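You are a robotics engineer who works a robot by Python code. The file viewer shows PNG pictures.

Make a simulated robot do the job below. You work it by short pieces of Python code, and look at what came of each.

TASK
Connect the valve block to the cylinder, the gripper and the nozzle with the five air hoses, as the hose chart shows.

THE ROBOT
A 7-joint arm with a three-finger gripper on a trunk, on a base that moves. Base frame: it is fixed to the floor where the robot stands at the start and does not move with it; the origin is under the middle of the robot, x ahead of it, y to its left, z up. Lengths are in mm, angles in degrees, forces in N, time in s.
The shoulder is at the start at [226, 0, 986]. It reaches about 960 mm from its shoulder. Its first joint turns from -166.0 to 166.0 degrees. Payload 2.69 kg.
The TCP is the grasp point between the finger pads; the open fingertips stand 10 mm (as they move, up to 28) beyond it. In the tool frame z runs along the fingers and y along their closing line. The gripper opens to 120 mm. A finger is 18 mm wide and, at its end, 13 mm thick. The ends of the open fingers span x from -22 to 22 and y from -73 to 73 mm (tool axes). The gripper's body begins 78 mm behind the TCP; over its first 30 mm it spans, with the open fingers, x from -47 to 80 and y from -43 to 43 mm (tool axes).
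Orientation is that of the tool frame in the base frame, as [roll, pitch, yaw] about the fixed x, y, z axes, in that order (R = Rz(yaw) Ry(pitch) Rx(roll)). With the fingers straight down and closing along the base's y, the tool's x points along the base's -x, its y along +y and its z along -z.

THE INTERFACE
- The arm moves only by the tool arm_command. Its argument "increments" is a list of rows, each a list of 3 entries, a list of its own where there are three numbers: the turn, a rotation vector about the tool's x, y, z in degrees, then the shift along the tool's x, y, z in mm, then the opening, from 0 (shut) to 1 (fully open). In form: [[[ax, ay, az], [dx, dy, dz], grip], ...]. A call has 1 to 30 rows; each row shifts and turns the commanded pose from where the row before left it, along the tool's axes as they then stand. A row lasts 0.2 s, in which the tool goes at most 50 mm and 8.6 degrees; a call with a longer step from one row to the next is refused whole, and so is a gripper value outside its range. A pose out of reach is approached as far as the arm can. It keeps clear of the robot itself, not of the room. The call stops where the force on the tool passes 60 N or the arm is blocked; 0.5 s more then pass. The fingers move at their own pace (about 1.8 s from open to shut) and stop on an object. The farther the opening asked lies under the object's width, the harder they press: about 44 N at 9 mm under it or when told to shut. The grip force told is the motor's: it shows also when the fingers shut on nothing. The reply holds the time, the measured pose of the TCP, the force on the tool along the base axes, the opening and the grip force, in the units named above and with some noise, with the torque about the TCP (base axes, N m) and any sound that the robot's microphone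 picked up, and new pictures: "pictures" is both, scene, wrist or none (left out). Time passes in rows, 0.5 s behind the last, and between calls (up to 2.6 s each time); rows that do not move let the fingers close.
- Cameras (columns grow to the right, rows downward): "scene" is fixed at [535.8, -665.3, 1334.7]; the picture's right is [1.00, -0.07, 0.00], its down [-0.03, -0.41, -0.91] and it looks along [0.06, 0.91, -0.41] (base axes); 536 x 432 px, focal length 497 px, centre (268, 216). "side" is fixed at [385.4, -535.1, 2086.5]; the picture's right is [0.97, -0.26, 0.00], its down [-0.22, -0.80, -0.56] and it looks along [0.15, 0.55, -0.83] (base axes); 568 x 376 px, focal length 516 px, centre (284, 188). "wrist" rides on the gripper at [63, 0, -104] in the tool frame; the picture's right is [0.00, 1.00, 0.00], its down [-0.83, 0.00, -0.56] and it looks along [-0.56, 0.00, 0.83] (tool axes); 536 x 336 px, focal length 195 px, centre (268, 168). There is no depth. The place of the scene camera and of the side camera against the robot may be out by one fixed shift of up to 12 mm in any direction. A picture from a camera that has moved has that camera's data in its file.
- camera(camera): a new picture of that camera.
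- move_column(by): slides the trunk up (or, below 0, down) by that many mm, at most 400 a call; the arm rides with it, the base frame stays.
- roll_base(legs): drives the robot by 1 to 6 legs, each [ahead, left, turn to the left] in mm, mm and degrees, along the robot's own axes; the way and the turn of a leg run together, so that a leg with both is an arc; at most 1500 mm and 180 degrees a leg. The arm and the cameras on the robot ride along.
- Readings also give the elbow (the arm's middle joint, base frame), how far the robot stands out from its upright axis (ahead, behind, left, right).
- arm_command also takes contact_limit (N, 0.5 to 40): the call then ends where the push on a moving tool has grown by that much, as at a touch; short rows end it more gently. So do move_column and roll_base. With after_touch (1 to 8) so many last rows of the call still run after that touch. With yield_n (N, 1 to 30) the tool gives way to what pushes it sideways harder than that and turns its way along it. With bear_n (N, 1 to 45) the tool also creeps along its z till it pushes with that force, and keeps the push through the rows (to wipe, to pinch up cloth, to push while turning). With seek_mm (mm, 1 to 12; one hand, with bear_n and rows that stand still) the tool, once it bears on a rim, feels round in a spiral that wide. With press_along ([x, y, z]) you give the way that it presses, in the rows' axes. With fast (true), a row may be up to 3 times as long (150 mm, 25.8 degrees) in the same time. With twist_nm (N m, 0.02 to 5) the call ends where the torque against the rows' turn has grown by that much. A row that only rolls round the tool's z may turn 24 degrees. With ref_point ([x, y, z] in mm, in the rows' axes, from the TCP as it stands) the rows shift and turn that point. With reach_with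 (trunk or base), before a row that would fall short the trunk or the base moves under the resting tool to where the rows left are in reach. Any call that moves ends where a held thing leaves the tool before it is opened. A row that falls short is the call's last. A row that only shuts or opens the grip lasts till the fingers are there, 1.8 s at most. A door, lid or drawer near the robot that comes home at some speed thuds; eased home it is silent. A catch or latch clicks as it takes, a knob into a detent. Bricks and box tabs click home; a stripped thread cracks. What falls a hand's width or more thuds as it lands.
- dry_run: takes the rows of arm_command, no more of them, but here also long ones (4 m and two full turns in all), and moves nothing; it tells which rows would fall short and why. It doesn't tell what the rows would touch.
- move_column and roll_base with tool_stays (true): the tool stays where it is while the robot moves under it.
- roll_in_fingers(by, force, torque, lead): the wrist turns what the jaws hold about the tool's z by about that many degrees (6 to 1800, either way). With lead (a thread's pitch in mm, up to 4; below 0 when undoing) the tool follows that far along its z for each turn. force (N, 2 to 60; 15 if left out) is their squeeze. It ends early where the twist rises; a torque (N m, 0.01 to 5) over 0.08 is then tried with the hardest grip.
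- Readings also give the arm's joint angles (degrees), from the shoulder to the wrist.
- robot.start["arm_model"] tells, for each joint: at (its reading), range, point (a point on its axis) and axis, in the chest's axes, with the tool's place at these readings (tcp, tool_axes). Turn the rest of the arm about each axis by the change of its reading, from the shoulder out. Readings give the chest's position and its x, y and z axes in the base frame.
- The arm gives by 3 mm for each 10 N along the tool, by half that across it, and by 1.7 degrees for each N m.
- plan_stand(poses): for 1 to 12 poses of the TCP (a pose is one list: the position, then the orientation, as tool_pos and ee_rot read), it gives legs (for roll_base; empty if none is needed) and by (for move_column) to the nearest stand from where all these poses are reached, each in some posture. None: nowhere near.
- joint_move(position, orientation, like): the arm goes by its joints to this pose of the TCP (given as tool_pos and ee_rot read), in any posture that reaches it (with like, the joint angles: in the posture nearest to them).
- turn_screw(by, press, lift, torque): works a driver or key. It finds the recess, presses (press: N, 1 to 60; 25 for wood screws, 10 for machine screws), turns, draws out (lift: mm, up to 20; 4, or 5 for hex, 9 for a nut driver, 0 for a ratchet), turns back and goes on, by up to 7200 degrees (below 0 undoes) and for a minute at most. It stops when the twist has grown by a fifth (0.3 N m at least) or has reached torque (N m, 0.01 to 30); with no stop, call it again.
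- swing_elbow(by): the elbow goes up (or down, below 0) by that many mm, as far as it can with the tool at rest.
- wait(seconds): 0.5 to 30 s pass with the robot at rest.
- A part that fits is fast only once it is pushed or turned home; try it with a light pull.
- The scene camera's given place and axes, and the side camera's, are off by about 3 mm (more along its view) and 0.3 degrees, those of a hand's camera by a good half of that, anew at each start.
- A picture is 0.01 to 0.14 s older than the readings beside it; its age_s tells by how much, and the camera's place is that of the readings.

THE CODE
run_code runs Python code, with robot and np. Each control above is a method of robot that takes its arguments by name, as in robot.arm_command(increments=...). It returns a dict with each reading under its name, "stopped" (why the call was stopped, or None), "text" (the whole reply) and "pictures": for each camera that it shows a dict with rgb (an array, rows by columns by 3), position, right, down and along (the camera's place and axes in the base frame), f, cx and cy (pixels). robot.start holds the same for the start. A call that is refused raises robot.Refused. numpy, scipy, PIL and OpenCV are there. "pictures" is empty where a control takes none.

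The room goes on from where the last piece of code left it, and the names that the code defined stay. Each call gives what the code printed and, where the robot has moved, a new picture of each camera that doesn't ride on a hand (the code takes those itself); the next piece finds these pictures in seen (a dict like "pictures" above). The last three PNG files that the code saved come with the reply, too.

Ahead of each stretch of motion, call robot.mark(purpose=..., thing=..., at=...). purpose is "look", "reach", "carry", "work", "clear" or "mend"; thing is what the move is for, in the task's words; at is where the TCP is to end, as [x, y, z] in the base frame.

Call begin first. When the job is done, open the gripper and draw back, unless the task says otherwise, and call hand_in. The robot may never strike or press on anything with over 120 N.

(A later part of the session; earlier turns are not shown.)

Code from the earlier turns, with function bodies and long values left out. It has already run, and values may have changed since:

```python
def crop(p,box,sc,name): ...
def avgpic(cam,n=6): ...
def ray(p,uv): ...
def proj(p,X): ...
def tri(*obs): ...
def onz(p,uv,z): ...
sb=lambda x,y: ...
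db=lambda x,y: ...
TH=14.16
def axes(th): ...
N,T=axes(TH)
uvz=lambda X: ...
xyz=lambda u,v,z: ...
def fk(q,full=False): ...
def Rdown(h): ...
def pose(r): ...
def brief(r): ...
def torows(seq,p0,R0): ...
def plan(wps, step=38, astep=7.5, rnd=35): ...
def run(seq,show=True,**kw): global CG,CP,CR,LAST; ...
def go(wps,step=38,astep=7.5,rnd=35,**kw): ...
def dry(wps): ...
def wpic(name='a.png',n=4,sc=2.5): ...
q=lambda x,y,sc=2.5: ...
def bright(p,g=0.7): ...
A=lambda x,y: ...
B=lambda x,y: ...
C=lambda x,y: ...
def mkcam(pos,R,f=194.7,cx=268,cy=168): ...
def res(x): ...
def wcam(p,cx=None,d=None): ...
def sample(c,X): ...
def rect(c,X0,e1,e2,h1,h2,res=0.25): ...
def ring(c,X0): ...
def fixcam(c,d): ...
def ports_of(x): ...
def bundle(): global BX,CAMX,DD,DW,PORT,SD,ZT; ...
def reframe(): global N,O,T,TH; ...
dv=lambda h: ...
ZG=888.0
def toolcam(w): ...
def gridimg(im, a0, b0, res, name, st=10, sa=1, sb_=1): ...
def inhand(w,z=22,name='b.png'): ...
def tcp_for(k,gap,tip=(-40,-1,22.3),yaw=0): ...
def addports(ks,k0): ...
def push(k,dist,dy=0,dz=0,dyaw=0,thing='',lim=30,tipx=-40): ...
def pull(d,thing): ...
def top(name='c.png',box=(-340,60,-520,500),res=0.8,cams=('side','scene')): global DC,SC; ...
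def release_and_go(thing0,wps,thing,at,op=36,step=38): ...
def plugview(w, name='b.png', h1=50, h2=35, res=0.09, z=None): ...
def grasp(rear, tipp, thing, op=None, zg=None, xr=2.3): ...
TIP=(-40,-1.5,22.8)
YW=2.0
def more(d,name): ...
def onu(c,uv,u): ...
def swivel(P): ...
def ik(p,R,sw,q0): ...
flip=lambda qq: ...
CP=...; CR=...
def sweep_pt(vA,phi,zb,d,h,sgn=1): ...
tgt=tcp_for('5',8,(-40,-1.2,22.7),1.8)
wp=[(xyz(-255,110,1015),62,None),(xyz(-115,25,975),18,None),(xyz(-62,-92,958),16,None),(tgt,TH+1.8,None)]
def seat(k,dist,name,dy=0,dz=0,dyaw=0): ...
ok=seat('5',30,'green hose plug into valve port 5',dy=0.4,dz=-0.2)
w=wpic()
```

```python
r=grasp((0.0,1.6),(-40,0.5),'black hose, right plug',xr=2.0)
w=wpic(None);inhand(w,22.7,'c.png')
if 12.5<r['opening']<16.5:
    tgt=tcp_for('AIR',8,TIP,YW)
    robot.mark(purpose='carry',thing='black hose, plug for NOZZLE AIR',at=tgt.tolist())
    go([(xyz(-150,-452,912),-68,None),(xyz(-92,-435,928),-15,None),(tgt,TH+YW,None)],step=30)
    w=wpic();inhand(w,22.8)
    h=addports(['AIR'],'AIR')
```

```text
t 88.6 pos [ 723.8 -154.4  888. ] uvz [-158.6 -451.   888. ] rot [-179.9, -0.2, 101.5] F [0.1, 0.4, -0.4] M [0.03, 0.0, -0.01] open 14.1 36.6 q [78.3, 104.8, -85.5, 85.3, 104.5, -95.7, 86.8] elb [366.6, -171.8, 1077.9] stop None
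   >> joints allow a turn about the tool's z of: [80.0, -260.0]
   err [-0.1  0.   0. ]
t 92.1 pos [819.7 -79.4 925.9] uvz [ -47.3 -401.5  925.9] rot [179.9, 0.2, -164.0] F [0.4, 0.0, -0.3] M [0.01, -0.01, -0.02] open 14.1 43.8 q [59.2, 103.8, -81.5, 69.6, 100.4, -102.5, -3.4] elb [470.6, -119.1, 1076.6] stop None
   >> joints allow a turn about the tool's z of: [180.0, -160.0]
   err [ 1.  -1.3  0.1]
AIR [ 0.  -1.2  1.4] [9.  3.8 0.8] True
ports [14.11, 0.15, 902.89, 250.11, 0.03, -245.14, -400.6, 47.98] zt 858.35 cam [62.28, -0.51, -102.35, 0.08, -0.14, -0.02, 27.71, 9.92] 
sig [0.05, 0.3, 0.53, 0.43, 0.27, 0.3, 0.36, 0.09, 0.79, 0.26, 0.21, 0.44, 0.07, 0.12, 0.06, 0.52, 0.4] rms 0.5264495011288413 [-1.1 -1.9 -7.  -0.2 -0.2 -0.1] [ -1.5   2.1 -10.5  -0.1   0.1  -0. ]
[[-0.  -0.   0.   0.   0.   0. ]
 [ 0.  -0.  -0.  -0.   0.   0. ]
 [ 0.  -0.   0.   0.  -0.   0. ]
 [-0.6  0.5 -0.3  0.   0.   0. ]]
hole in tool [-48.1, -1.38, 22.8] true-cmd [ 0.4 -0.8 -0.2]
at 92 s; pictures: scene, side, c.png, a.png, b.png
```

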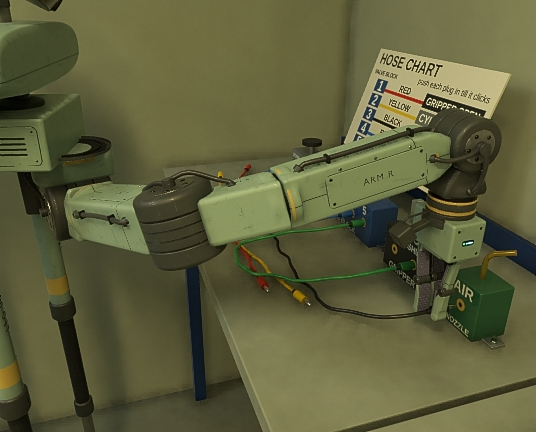

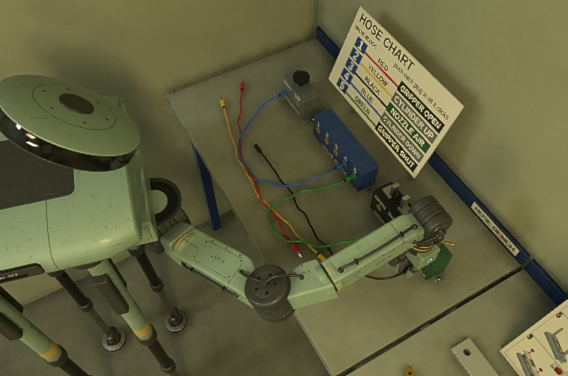

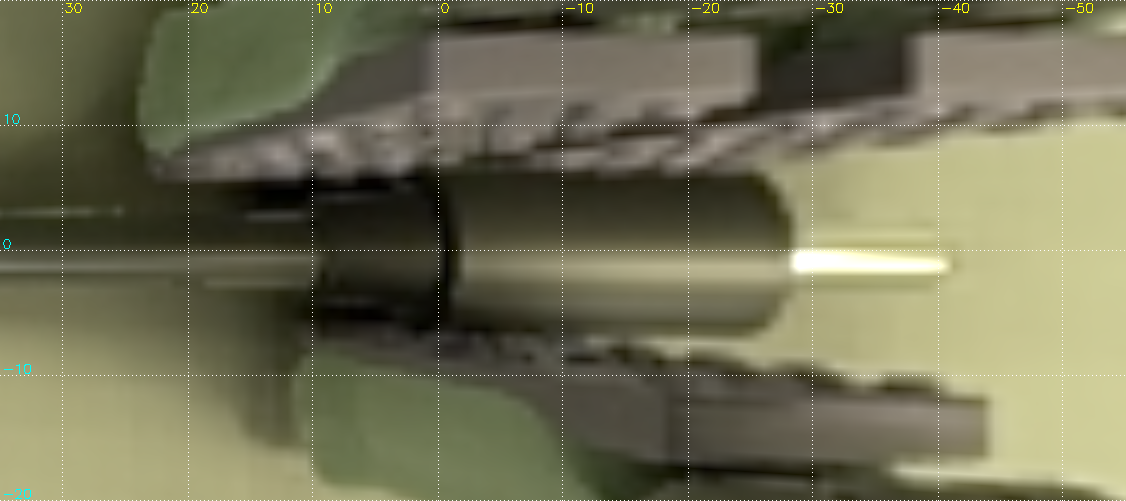

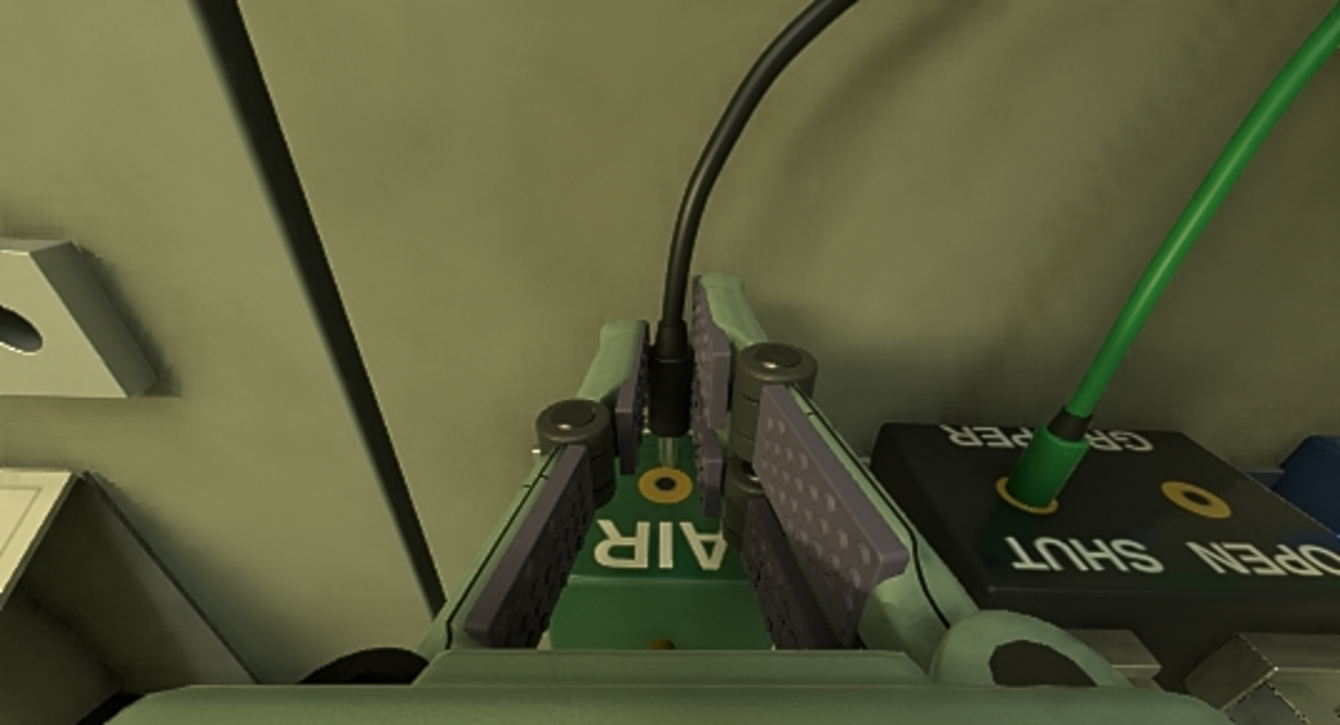

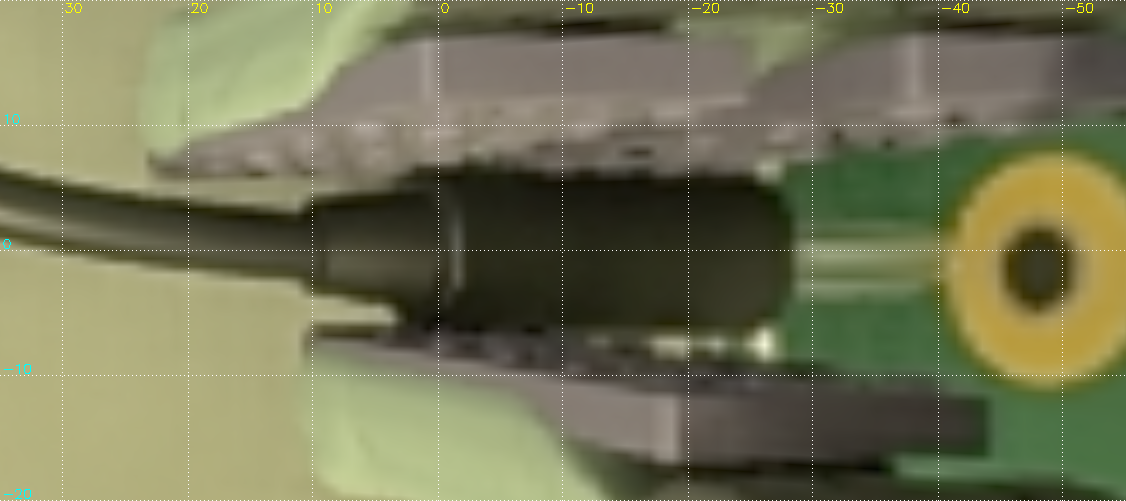

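```python
ok=seat('AIR',29.7,'black hose plug into NOZZLE AIR',dy=-0.2,dz=-0.1);print(ok)
w=wpic(None);inhand(w,23);top();top('a.png',(-300,-130,-330,0),0.3)
```

```text
t 94.1 pos [843.3 -72.8 926.2] uvz [ -23.2 -400.9  926.2] rot [179.7, -0.7, -164.0] F [-15.3, -0.9, 0.2] M [0.02, 0.24, 0.07] open 14.1 43.5 q [53.5, 103.6, -82.5, 61.6, 98.8, -103.7, -5.9] elb [495.7, -98.0, 1076.2] stop None
   >> joints allow a turn about the tool's z of: [180.0, -160.0]
   >> heard: snap
   err [-4.2 -1.7  0.3]
t 94.8 pos [844.  -72.6 925.7] uvz [ -22.5 -400.9  925.7] rot [-180.0, 0.3, -164.3] F [5.4, -0.1, -0.5] M [-0.05, -0.09, -0.12] open 14.1 44.0 q [54.8, 103.5, -81.9, 63.7, 98.7, -102.8, -4.8] elb [491.7, -105.1, 1071.8] stop None
   >> joints allow a turn about the tool's z of: [180.0, -160.0]
   err [ 4.6  0.6 -0.2]
push 15.057767479614354 pull 5.212686206397386
True
at 95 s; pictures: scene, side, b.png, c.png, a.png
```

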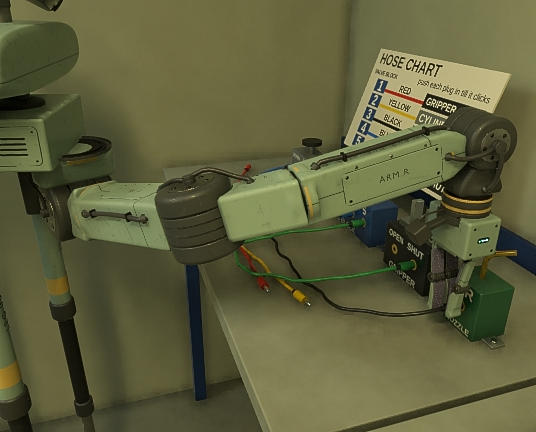

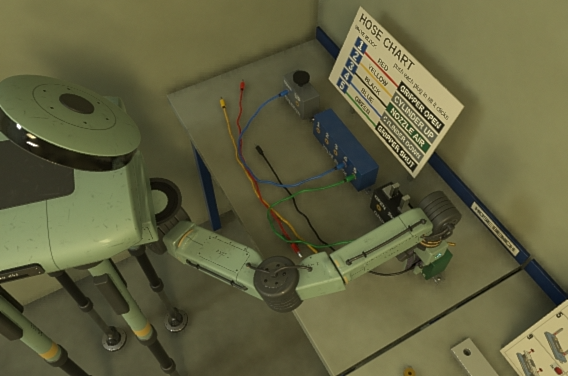

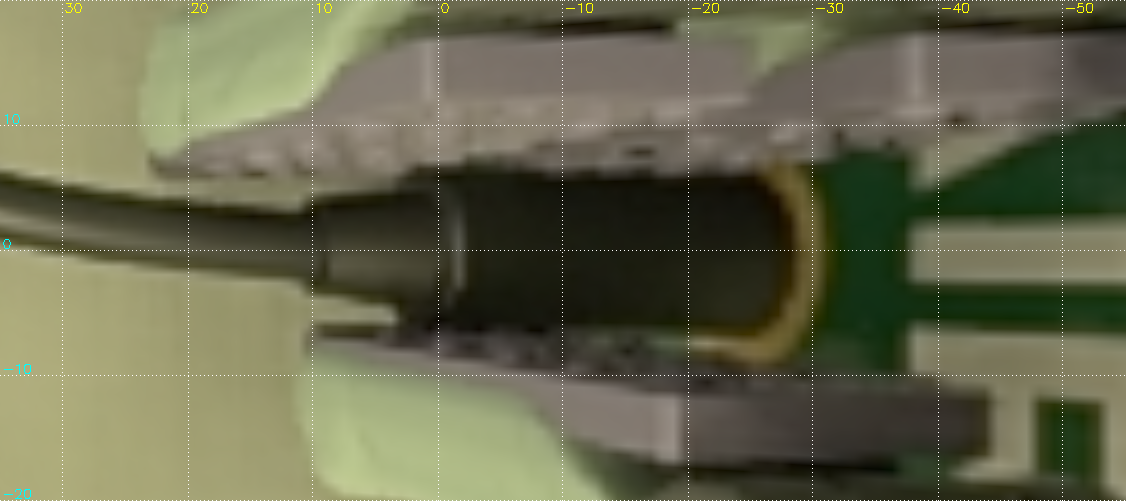

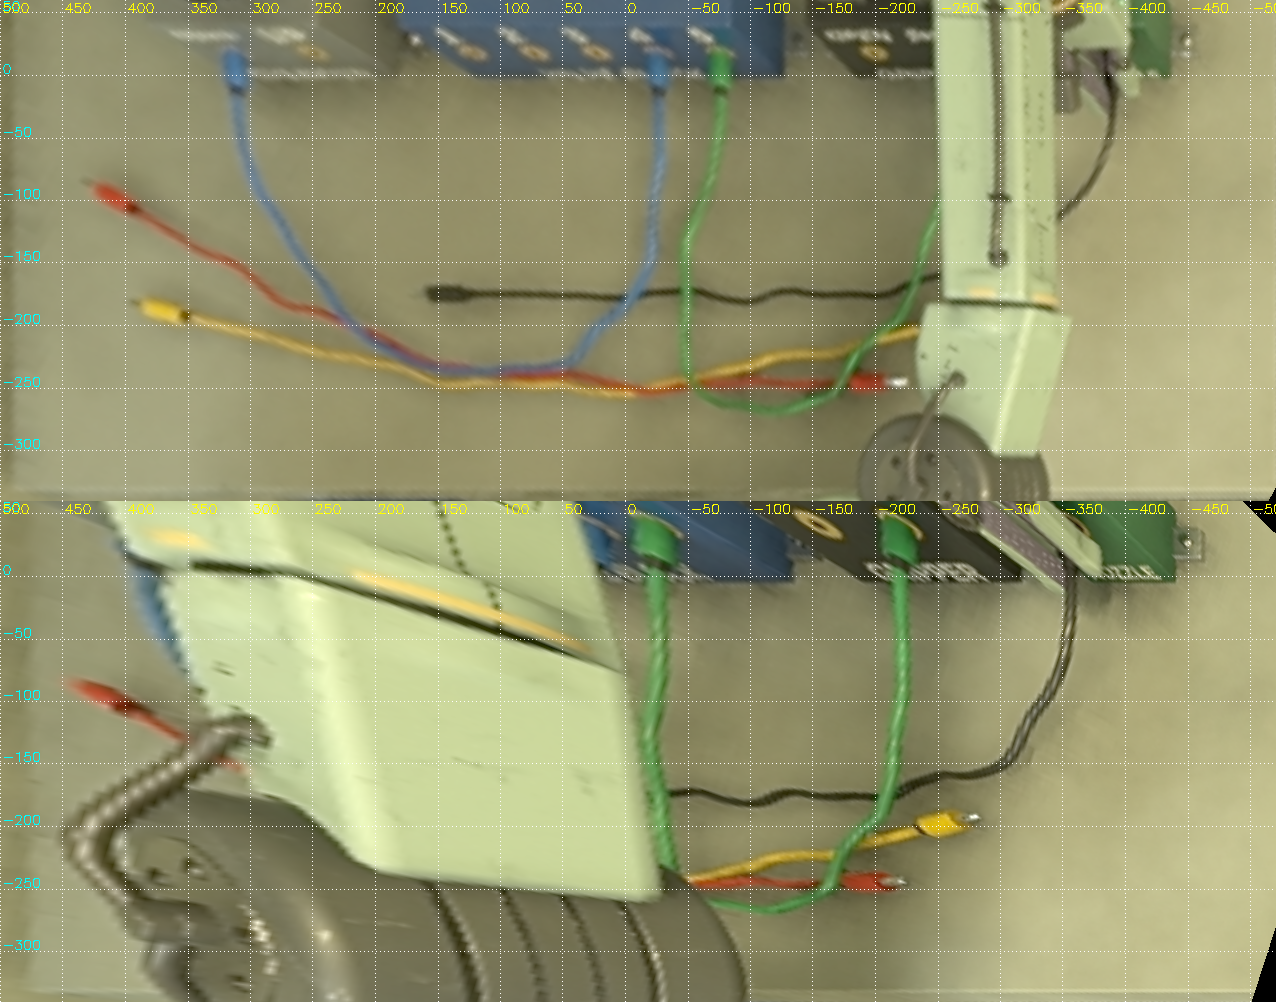

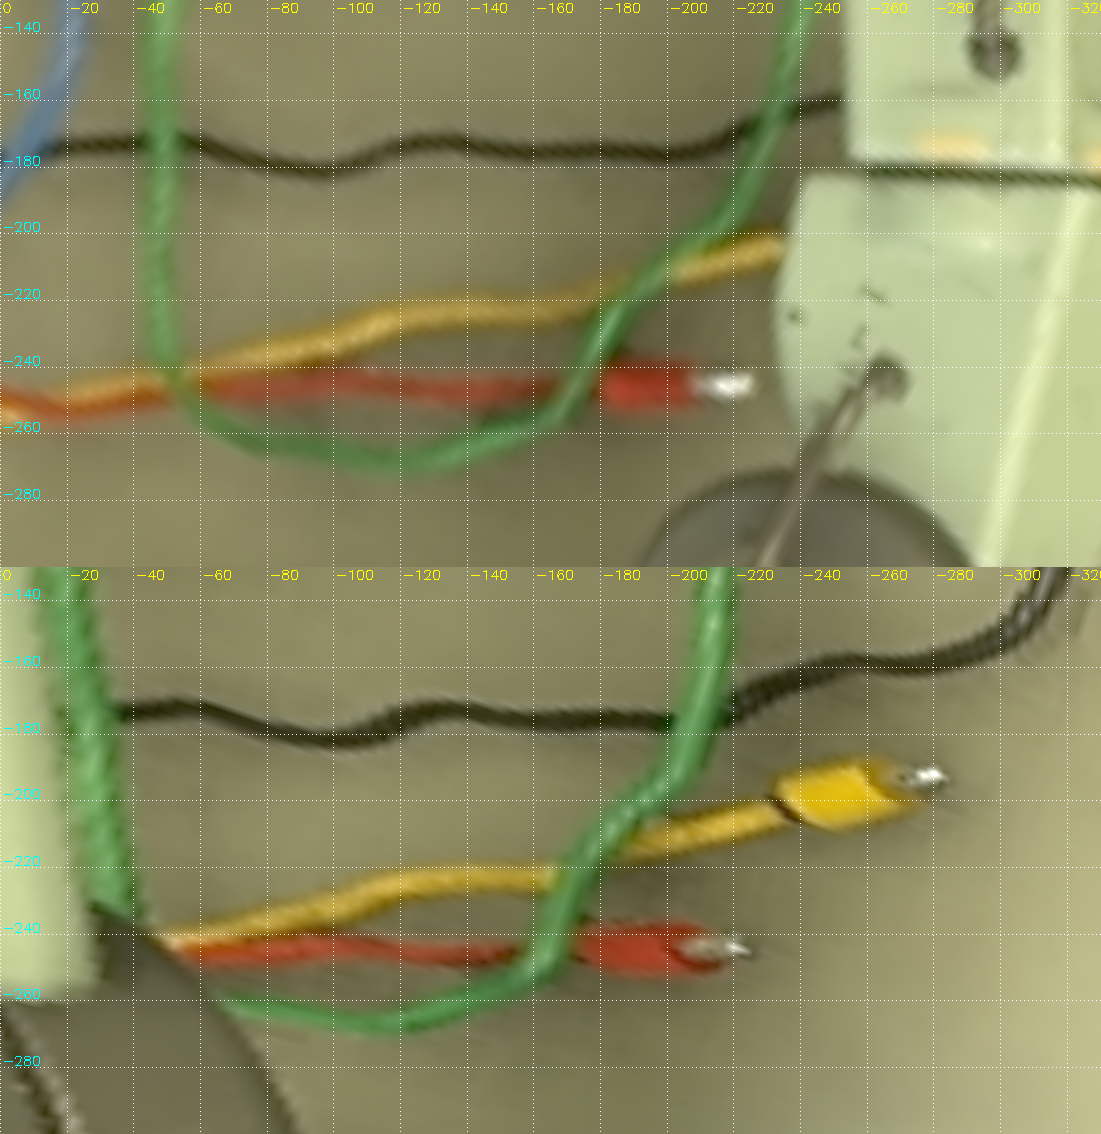

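```python
release_and_go('black hose',[(xyz(-170,-300,958),-45,22),(xyz(-245,-222,920),-75,22)],'red hose, right plug',xyz(-245,-183,ZG),op=26)
w=wpic();plugview(w,h1=80,h2=45,res=0.13)
```

```text
t 100.4 pos [583.4  48.  919.8] uvz [-245.8 -220.4  919.8] rot [-179.7, 0.0, 104.9] F [0.0, -0.1, -0.6] M [0.02, 0.02, -0.01] open 22.2 0.1 q [89.0, 110.3, -70.0, 127.3, 118.1, -92.8, 117.6] elb [299.7, -171.5, 1122.3] stop None
   >> joints allow a turn about the tool's z of: [10.0, -300.0]
   err [-1.2  1.4 -0.2]
at 100 s; pictures: scene, side, a.png, b.png
```

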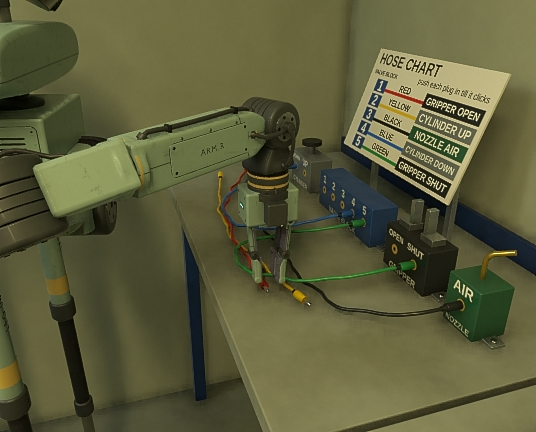

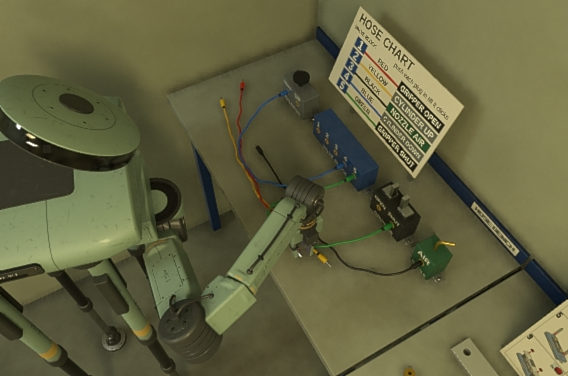

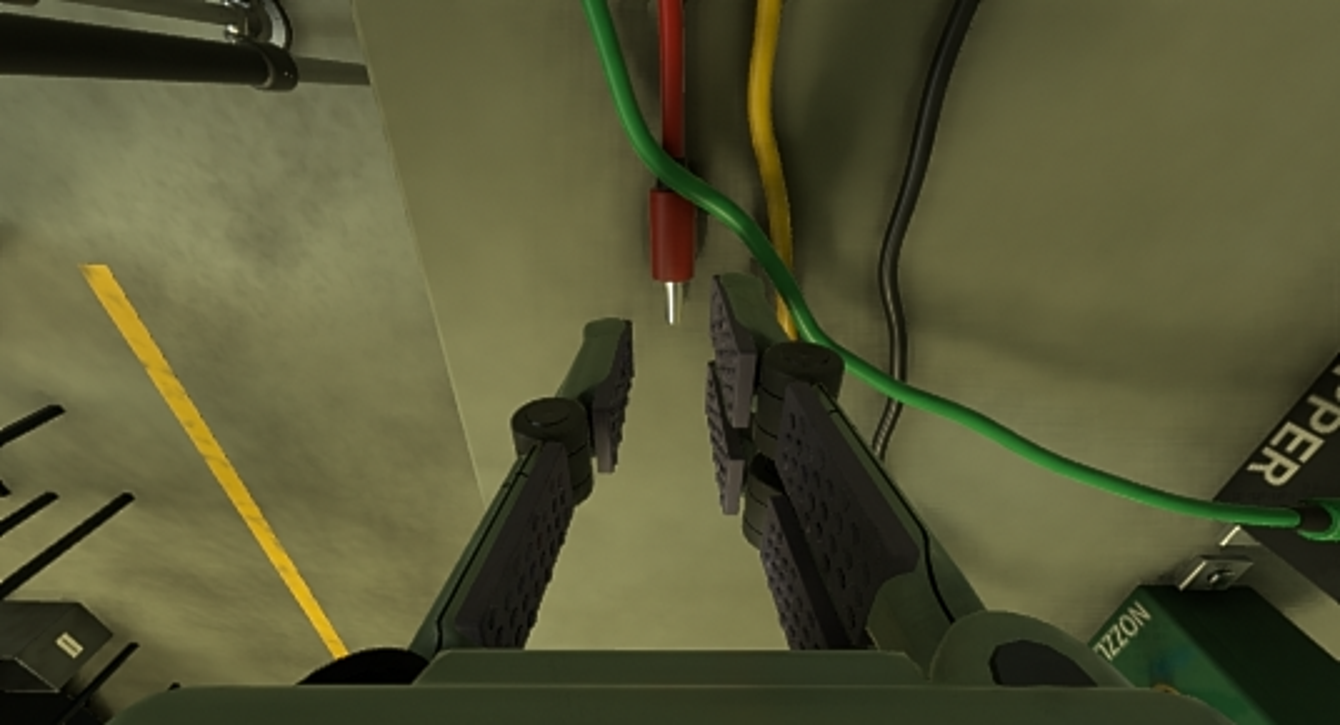

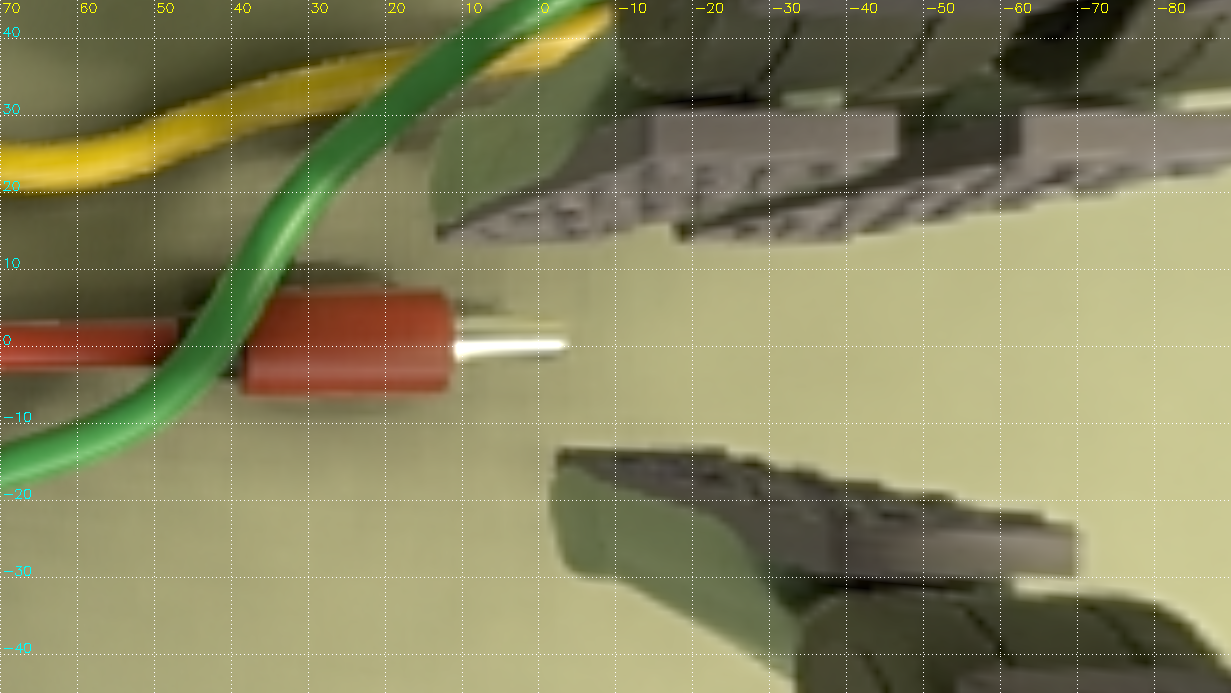

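```python
g=CP+CR@np.array([39.0-1.8,0.4,0]);g[2]=ZG;hh=-74.7
m=CP+CR@np.array([-2,0.4,0]);m[2]=ZG+1.5
robot.mark(purpose='reach',thing='red hose, right plug',at=g.tolist())
r=go([(m,hh,22),(g,hh,22)],step=14,rnd=8)
w=wpic('c.png');plugview(w)
```

```text
t 102.4 pos [575.9  82.4 888.7] uvz [-244.7 -185.2  888.7] rot [-179.9, 0.1, 105.3] F [0.7, -0.5, 1.8] M [0.04, 0.02, 0.01] open 22.2 0.1 q [85.4, 108.1, -72.3, 133.1, 115.0, -90.1, 125.0] elb [322.3, -174.2, 1109.8] stop None
   >> joints allow a turn about the tool's z of: [20.0, -300.0]
   err [ 0.5 -0.3  0.7]
at 102 s; pictures: scene, side, c.png, b.png
```

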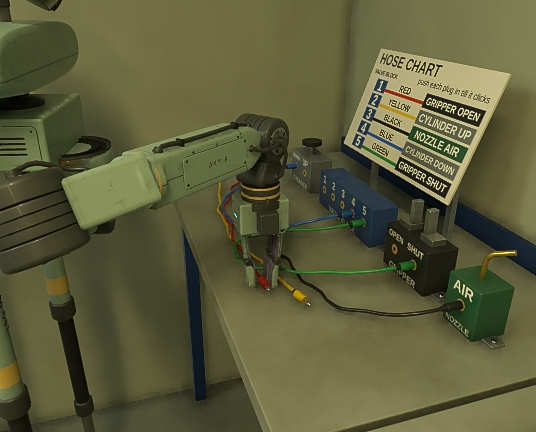

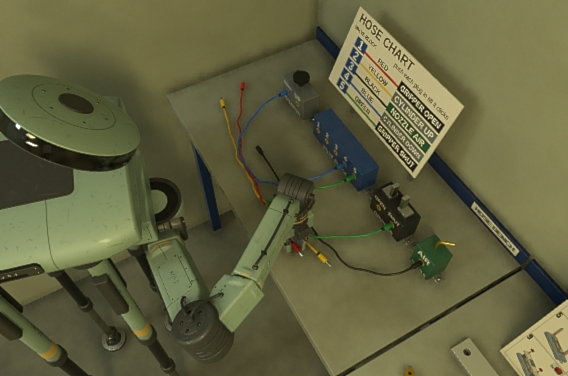

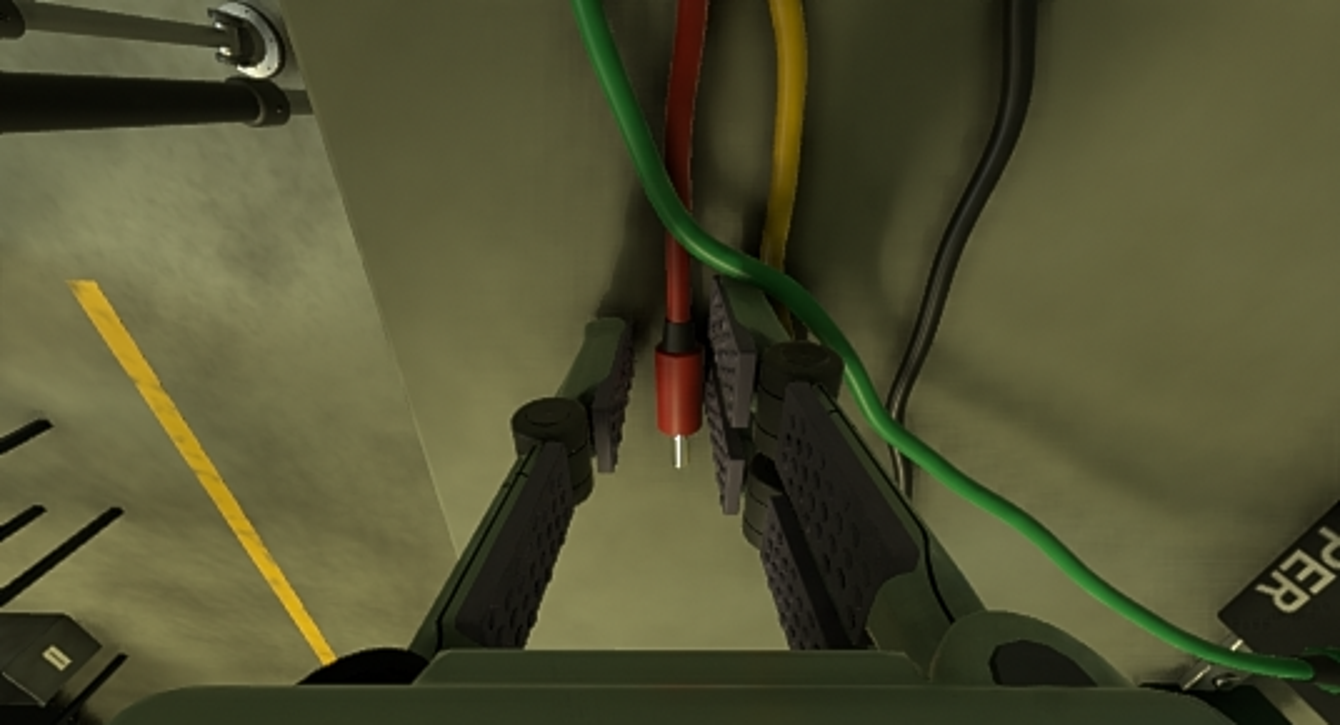

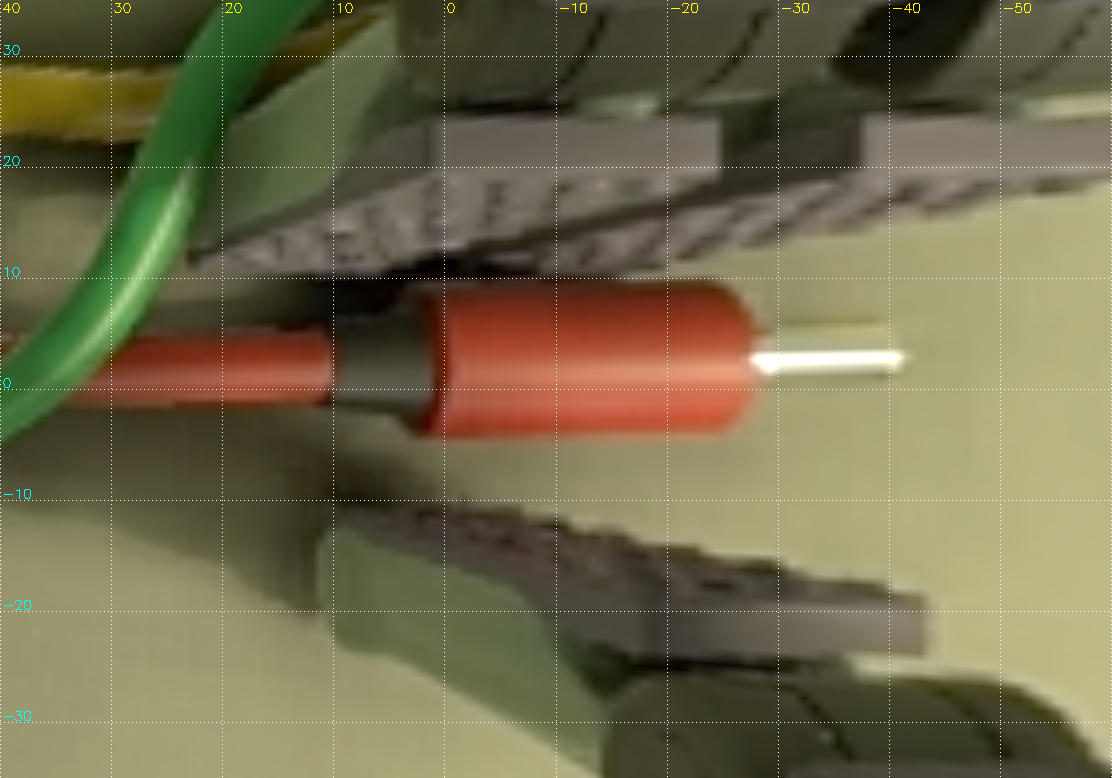

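```python
r=run([(CP,CR,0.0)])
w=wpic(None);inhand(w,22.7,'b.png')
wp=[(xyz(-280,-205,925),-78,None),(xyz(-345,-215,1000),-72,None)]
t=robot.dry_run(increments=torows([(p,Rdown(h),0) for p,h,_ in wp+[(xyz(-200,-225,1000),-20,None),(xyz(-48,-215,926),16,None)]],CP,CR))['text'];print(t)
tgt=tcp_for('OPEN',8,TIP,YW)
if t.startswith('every') and 12.5<r['opening']<16.5:
    robot.mark(purpose='carry',thing='red hose, plug for GRIPPER OPEN, round the green loop',at=tgt.tolist())
    go(wp,step=26)
    w=wpic('a.png')
    p=avgpic('scene',3);crop(p,(100,110,440,370),3.5,'c.png')
```

```text
t 103.4 pos [576.1  82.7 888.6] uvz [-244.5 -184.9  888.6] rot [-179.9, 0.1, 105.3] F [0.0, -0.4, 0.8] M [0.0, -0.02, -0.05] open 13.9 42.0 q [85.4, 108.1, -72.3, 133.0, 115.0, -90.0, 125.1] elb [323.0, -176.7, 1107.4] stop None
   >> mean force: [0.15, -0.45, 0.57]
   >> joints allow a turn about the tool's z of: [20.0, -300.0]
   err [0.7 0.  0.6]
every row is in reach
t 105.7 pos [486.1  29.3 999.9] uvz [-344.8 -214.8  999.9] rot [179.8, 0.4, 108.0] F [0.5, -0.3, -0.3] M [-0.02, -0.02, 0.0] open 13.9 43.7 q [102.6, 106.9, -49.0, 131.6, 131.0, -106.1, 113.3] elb [212.9, -174.1, 1114.9] stop None
   >> joints allow a turn about the tool's z of: [10.0, -290.0]
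   err [ 0.2  0.3 -0.1]
at 106 s; pictures: scene, side, b.png, a.png, c.png
```

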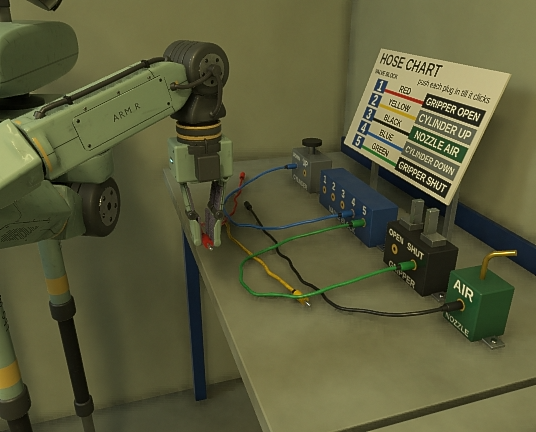

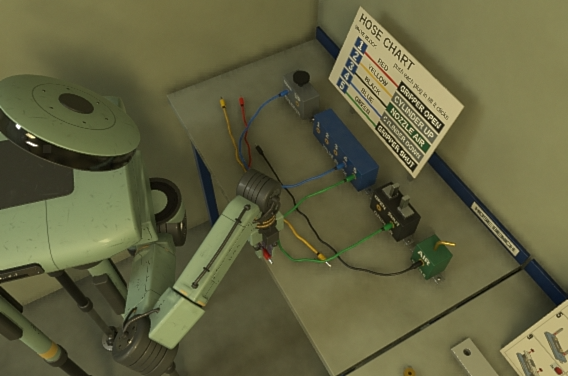

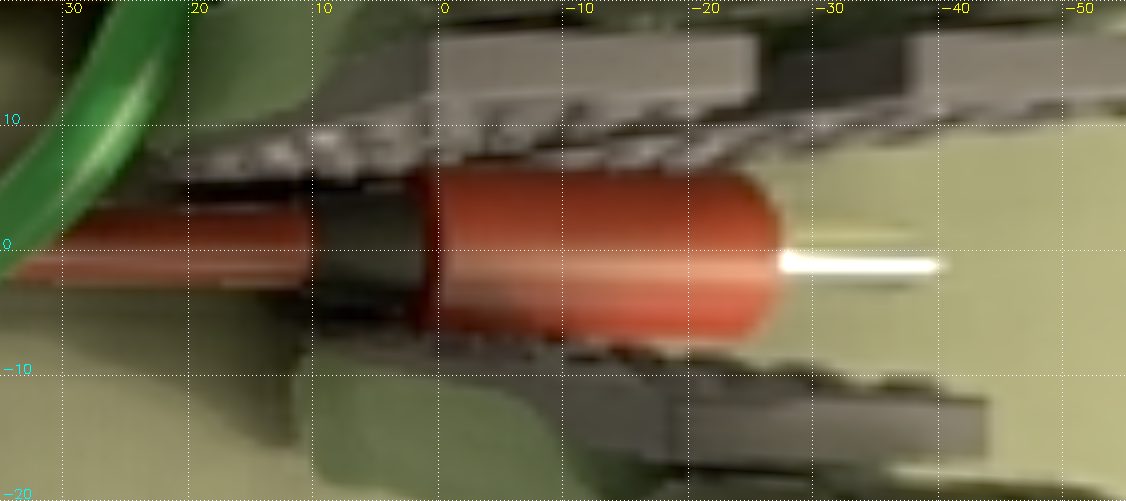

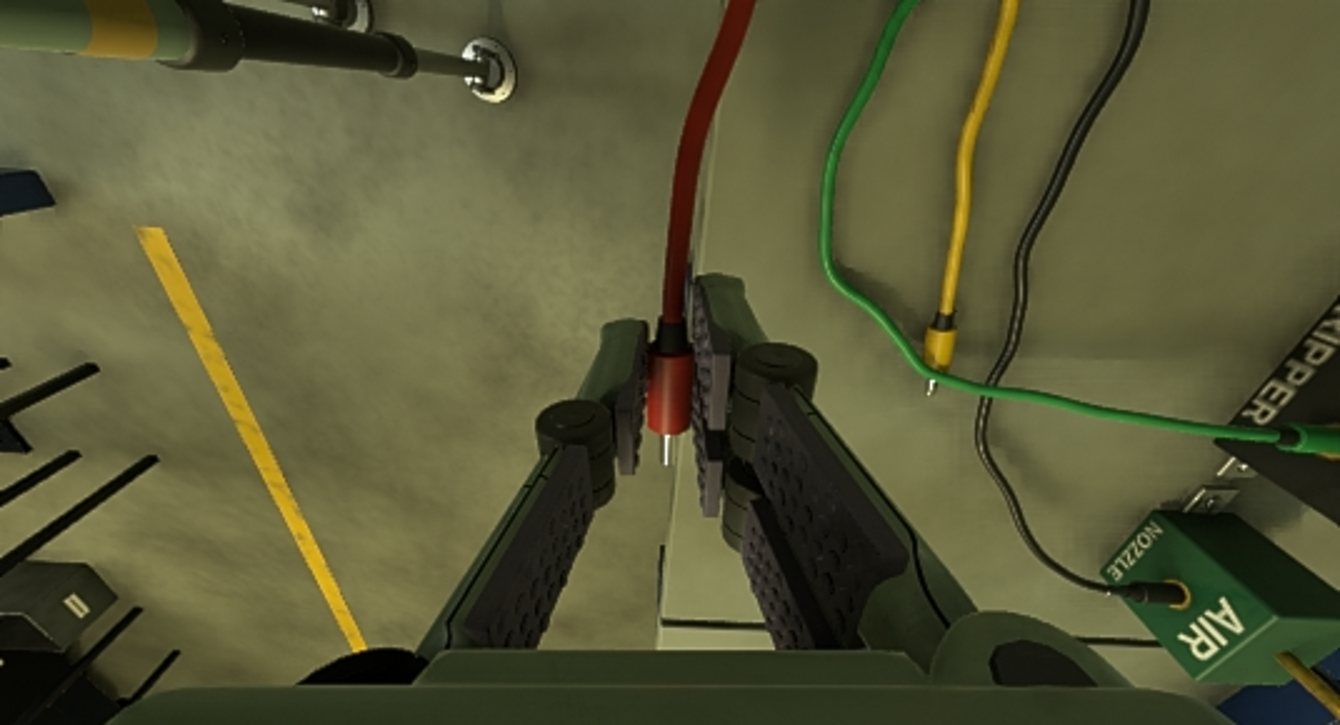

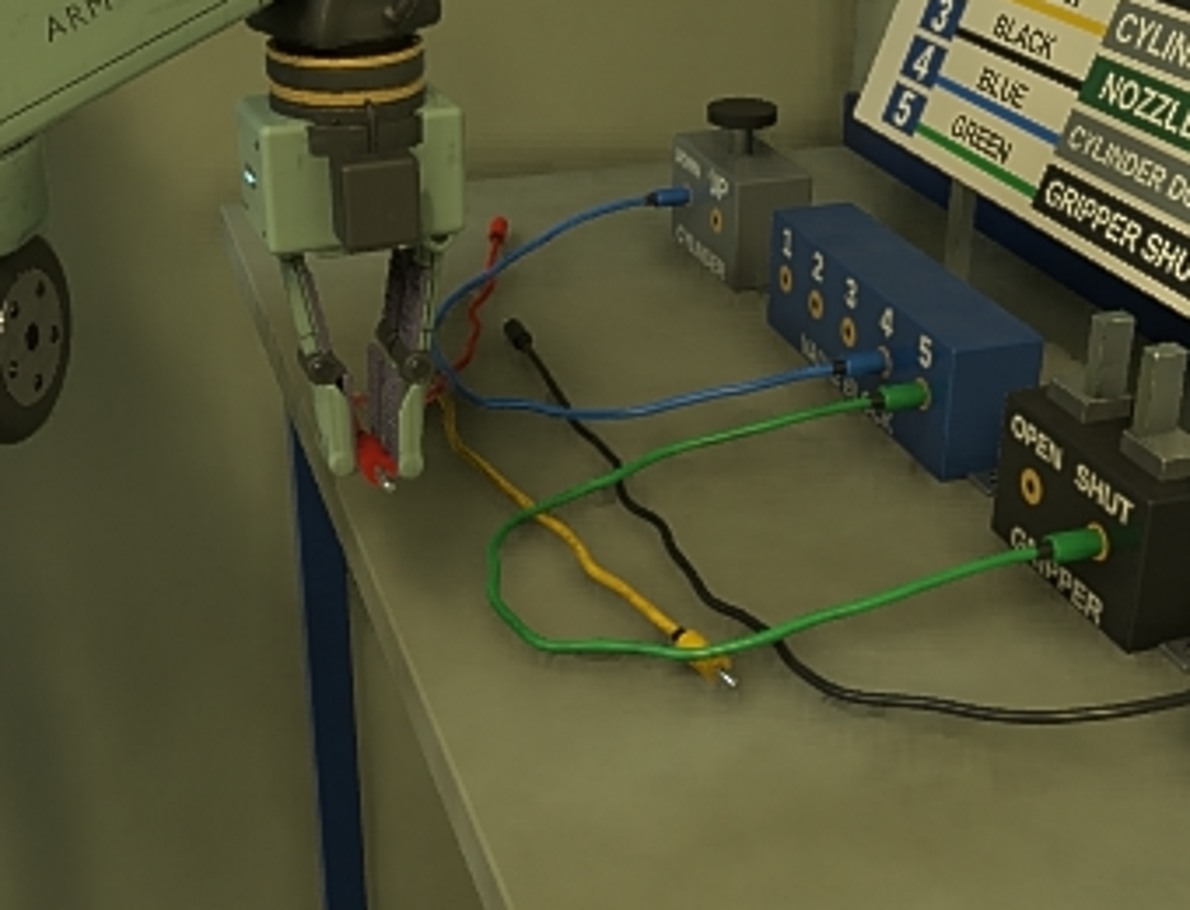

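```python
robot.mark(purpose='carry',thing='red hose, plug for GRIPPER OPEN',at=tgt.tolist())
go([(xyz(-200,-215,990),-35,None),(xyz(-80,-214,950),8,None),(tgt,TH+YW,None)],step=30,rnd=45)
w=wpic();inhand(w,22.9)
h=addports(['OPEN','AIR'],'OPEN');top()
```

```text
t 109.2 pos [773.8 101.8 924.6] uvz [ -48.1 -214.6  924.6] rot [-179.8, -0.2, -164.1] F [1.1, 0.0, -1.0] M [0.04, -0.01, -0.03] open 13.9 43.8 q [54.9, 103.3, -76.8, 93.4, 104.4, -102.2, 25.5] elb [490.8, -107.3, 1076.1] stop None
   >> joints allow a turn about the tool's z of: [150.0, -200.0]
   err [-0.2  0.4 -1.1]
OPEN [-0.   0.1 -0. ] [9.1 3.9 0.8] True
AIR [0.  2.4 6.3] [58.3  4.6  2.5] False
ports [14.11, -0.01, 902.89, 250.08, 0.0, -245.16, -400.62, 47.98] zt 858.35 cam [62.28, -0.51, -102.35, 0.08, -0.14, -0.02, 27.71, 9.92] 
sig [0.05, 0.29, 0.53, 0.43, 0.27, 0.27, 0.35, 0.08, 0.79, 0.26, 0.21, 0.44, 0.07, 0.12, 0.06, 0.52, 0.4] rms 0.5009014276276154 [-1.1 -1.9 -7.  -0.2 -0.2 -0.1] [ -1.5   2.1 -10.5  -0.1   0.1  -0. ]
[[ 0.  0.  0. -0. -0.  0.]
 [ 0.  0. -0. -0. -0. -0.]
 [ 0.  0.  0.  0. -0. -0.]
 [ 0. -0.  0. -0. -0. -0.]]
hole in tool [-48.08, -1.94, 21.56] true-cmd [-0.1  0.4 -1.1]
at 112 s; pictures: scene, side, a.png, b.png, c.png
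```

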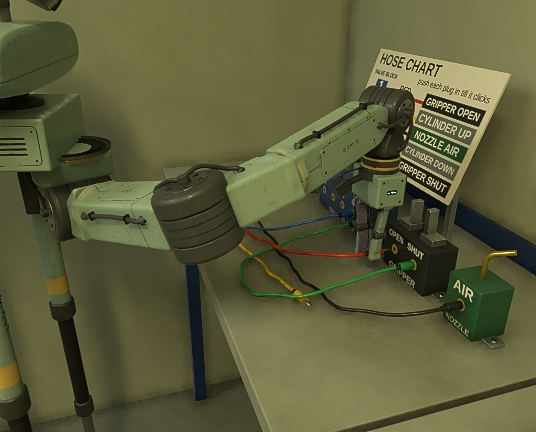

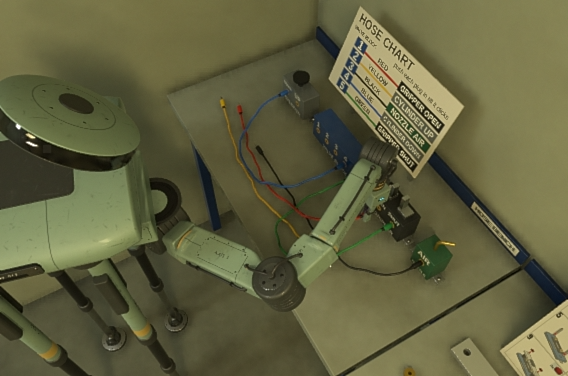

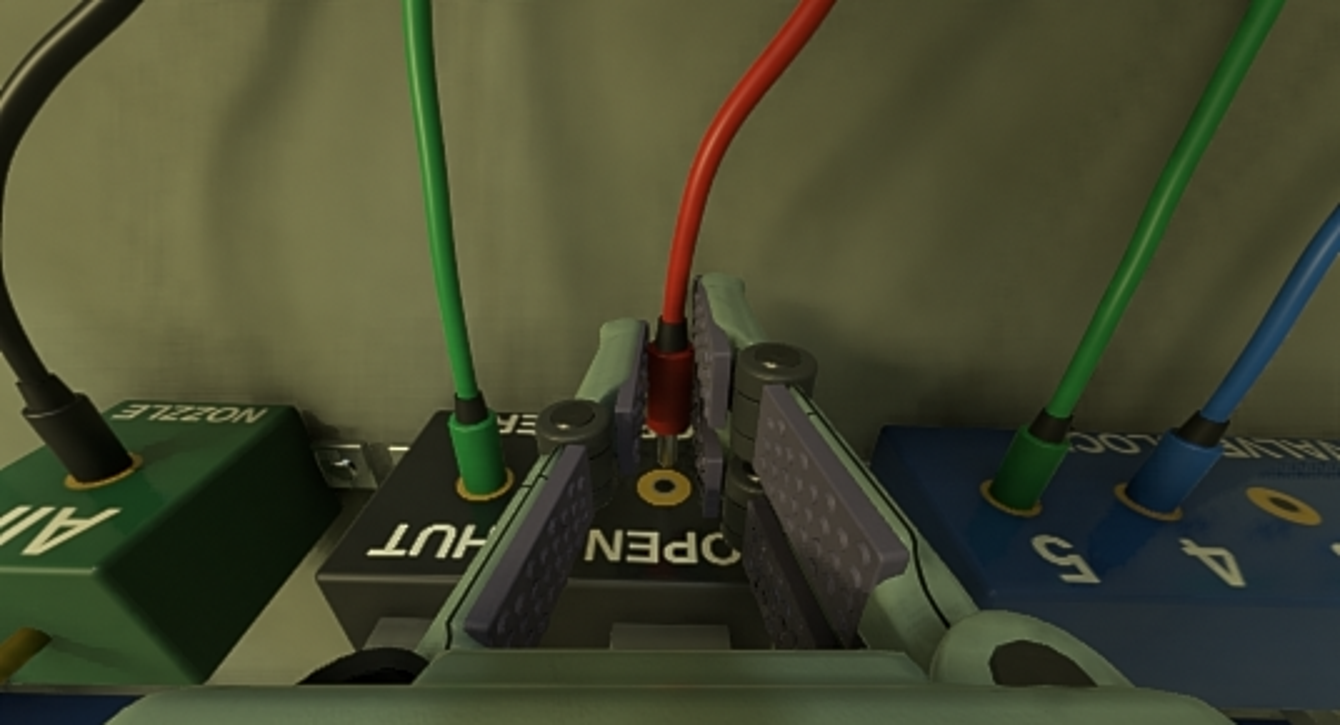

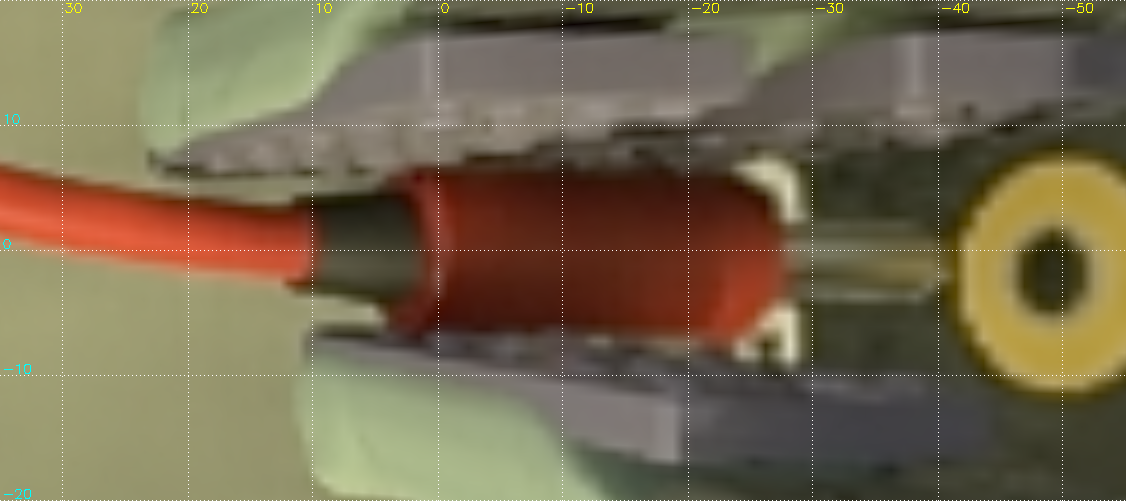

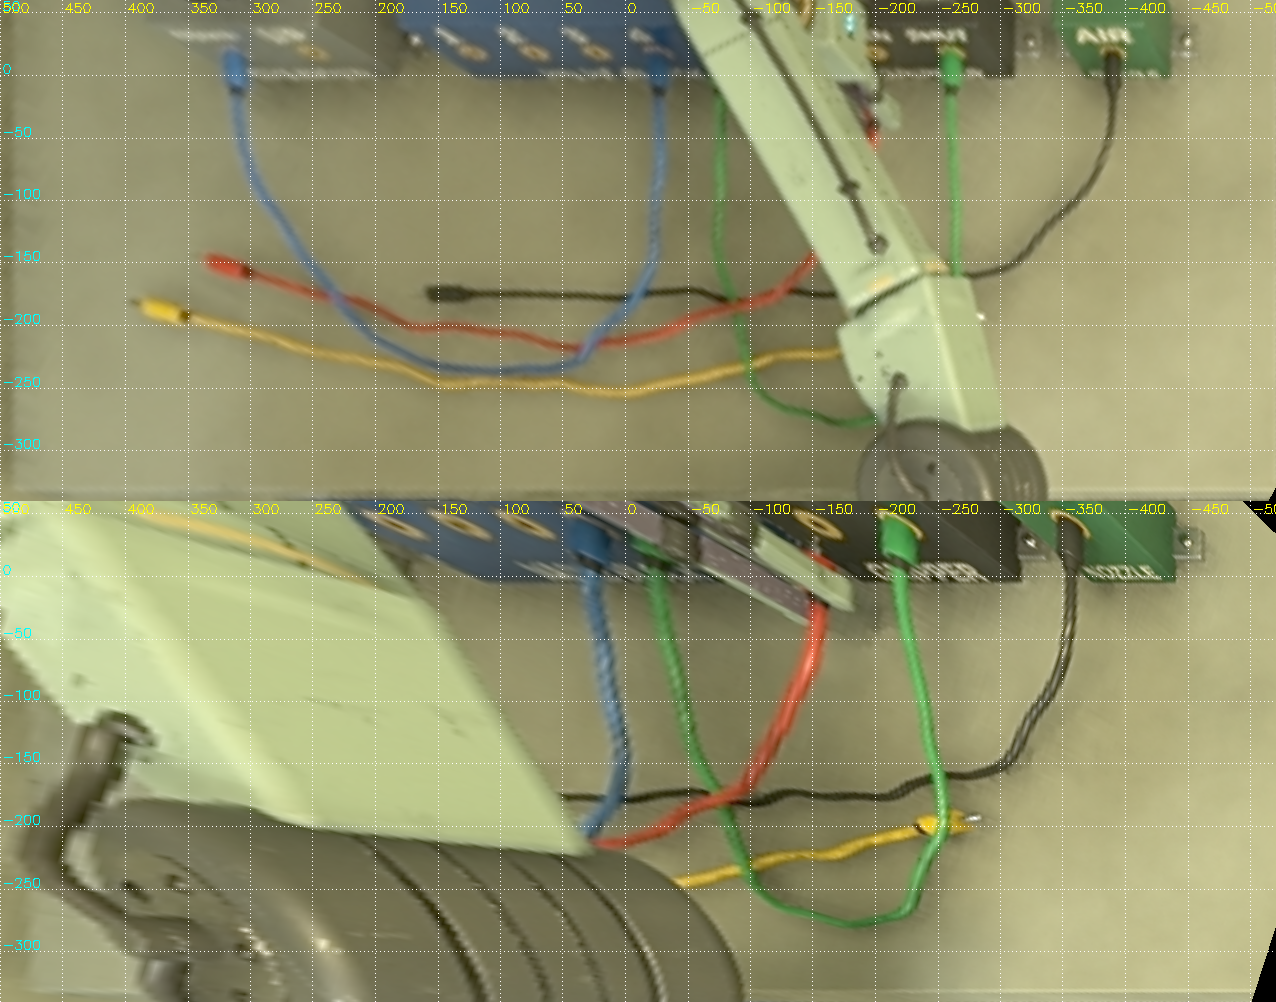

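```python
ok=seat('OPEN',30.5,'red hose plug into GRIPPER OPEN',dy=-0.4,dz=-0.9);print(ok)
w=wpic(None);inhand(w,23);top()
```

```text
t 114.1 pos [797.8 107.2 926.4] uvz [ -23.5 -215.2  926.4] rot [-180.0, -0.8, -163.9] F [-15.4, -2.7, -0.7] M [-0.02, 0.25, 0.0] open 13.9 43.2 q [50.5, 103.9, -78.6, 86.8, 103.8, -102.6, 23.1] elb [509.2, -86.3, 1080.2] stop None
   >> joints allow a turn about the tool's z of: [150.0, -190.0]
   >> heard: snap
   err [-5.8 -1.2 -0.2]
t 114.7 pos [798.7 107.5 925. ] uvz [ -22.5 -215.2  925. ] rot [-179.8, 0.2, -164.1] F [8.1, 1.3, 0.2] M [0.01, -0.13, -0.07] open 13.9 44.0 q [51.5, 103.8, -78.2, 88.3, 103.5, -101.7, 23.8] elb [504.7, -89.0, 1080.0] stop None
   >> joints allow a turn about the tool's z of: [150.0, -190.0]
   err [ 3.4  1.2 -1.6]
push 15.593581806549347 pull 8.172532225315901
True
at 115 s; pictures: scene, side, b.png, c.png
```

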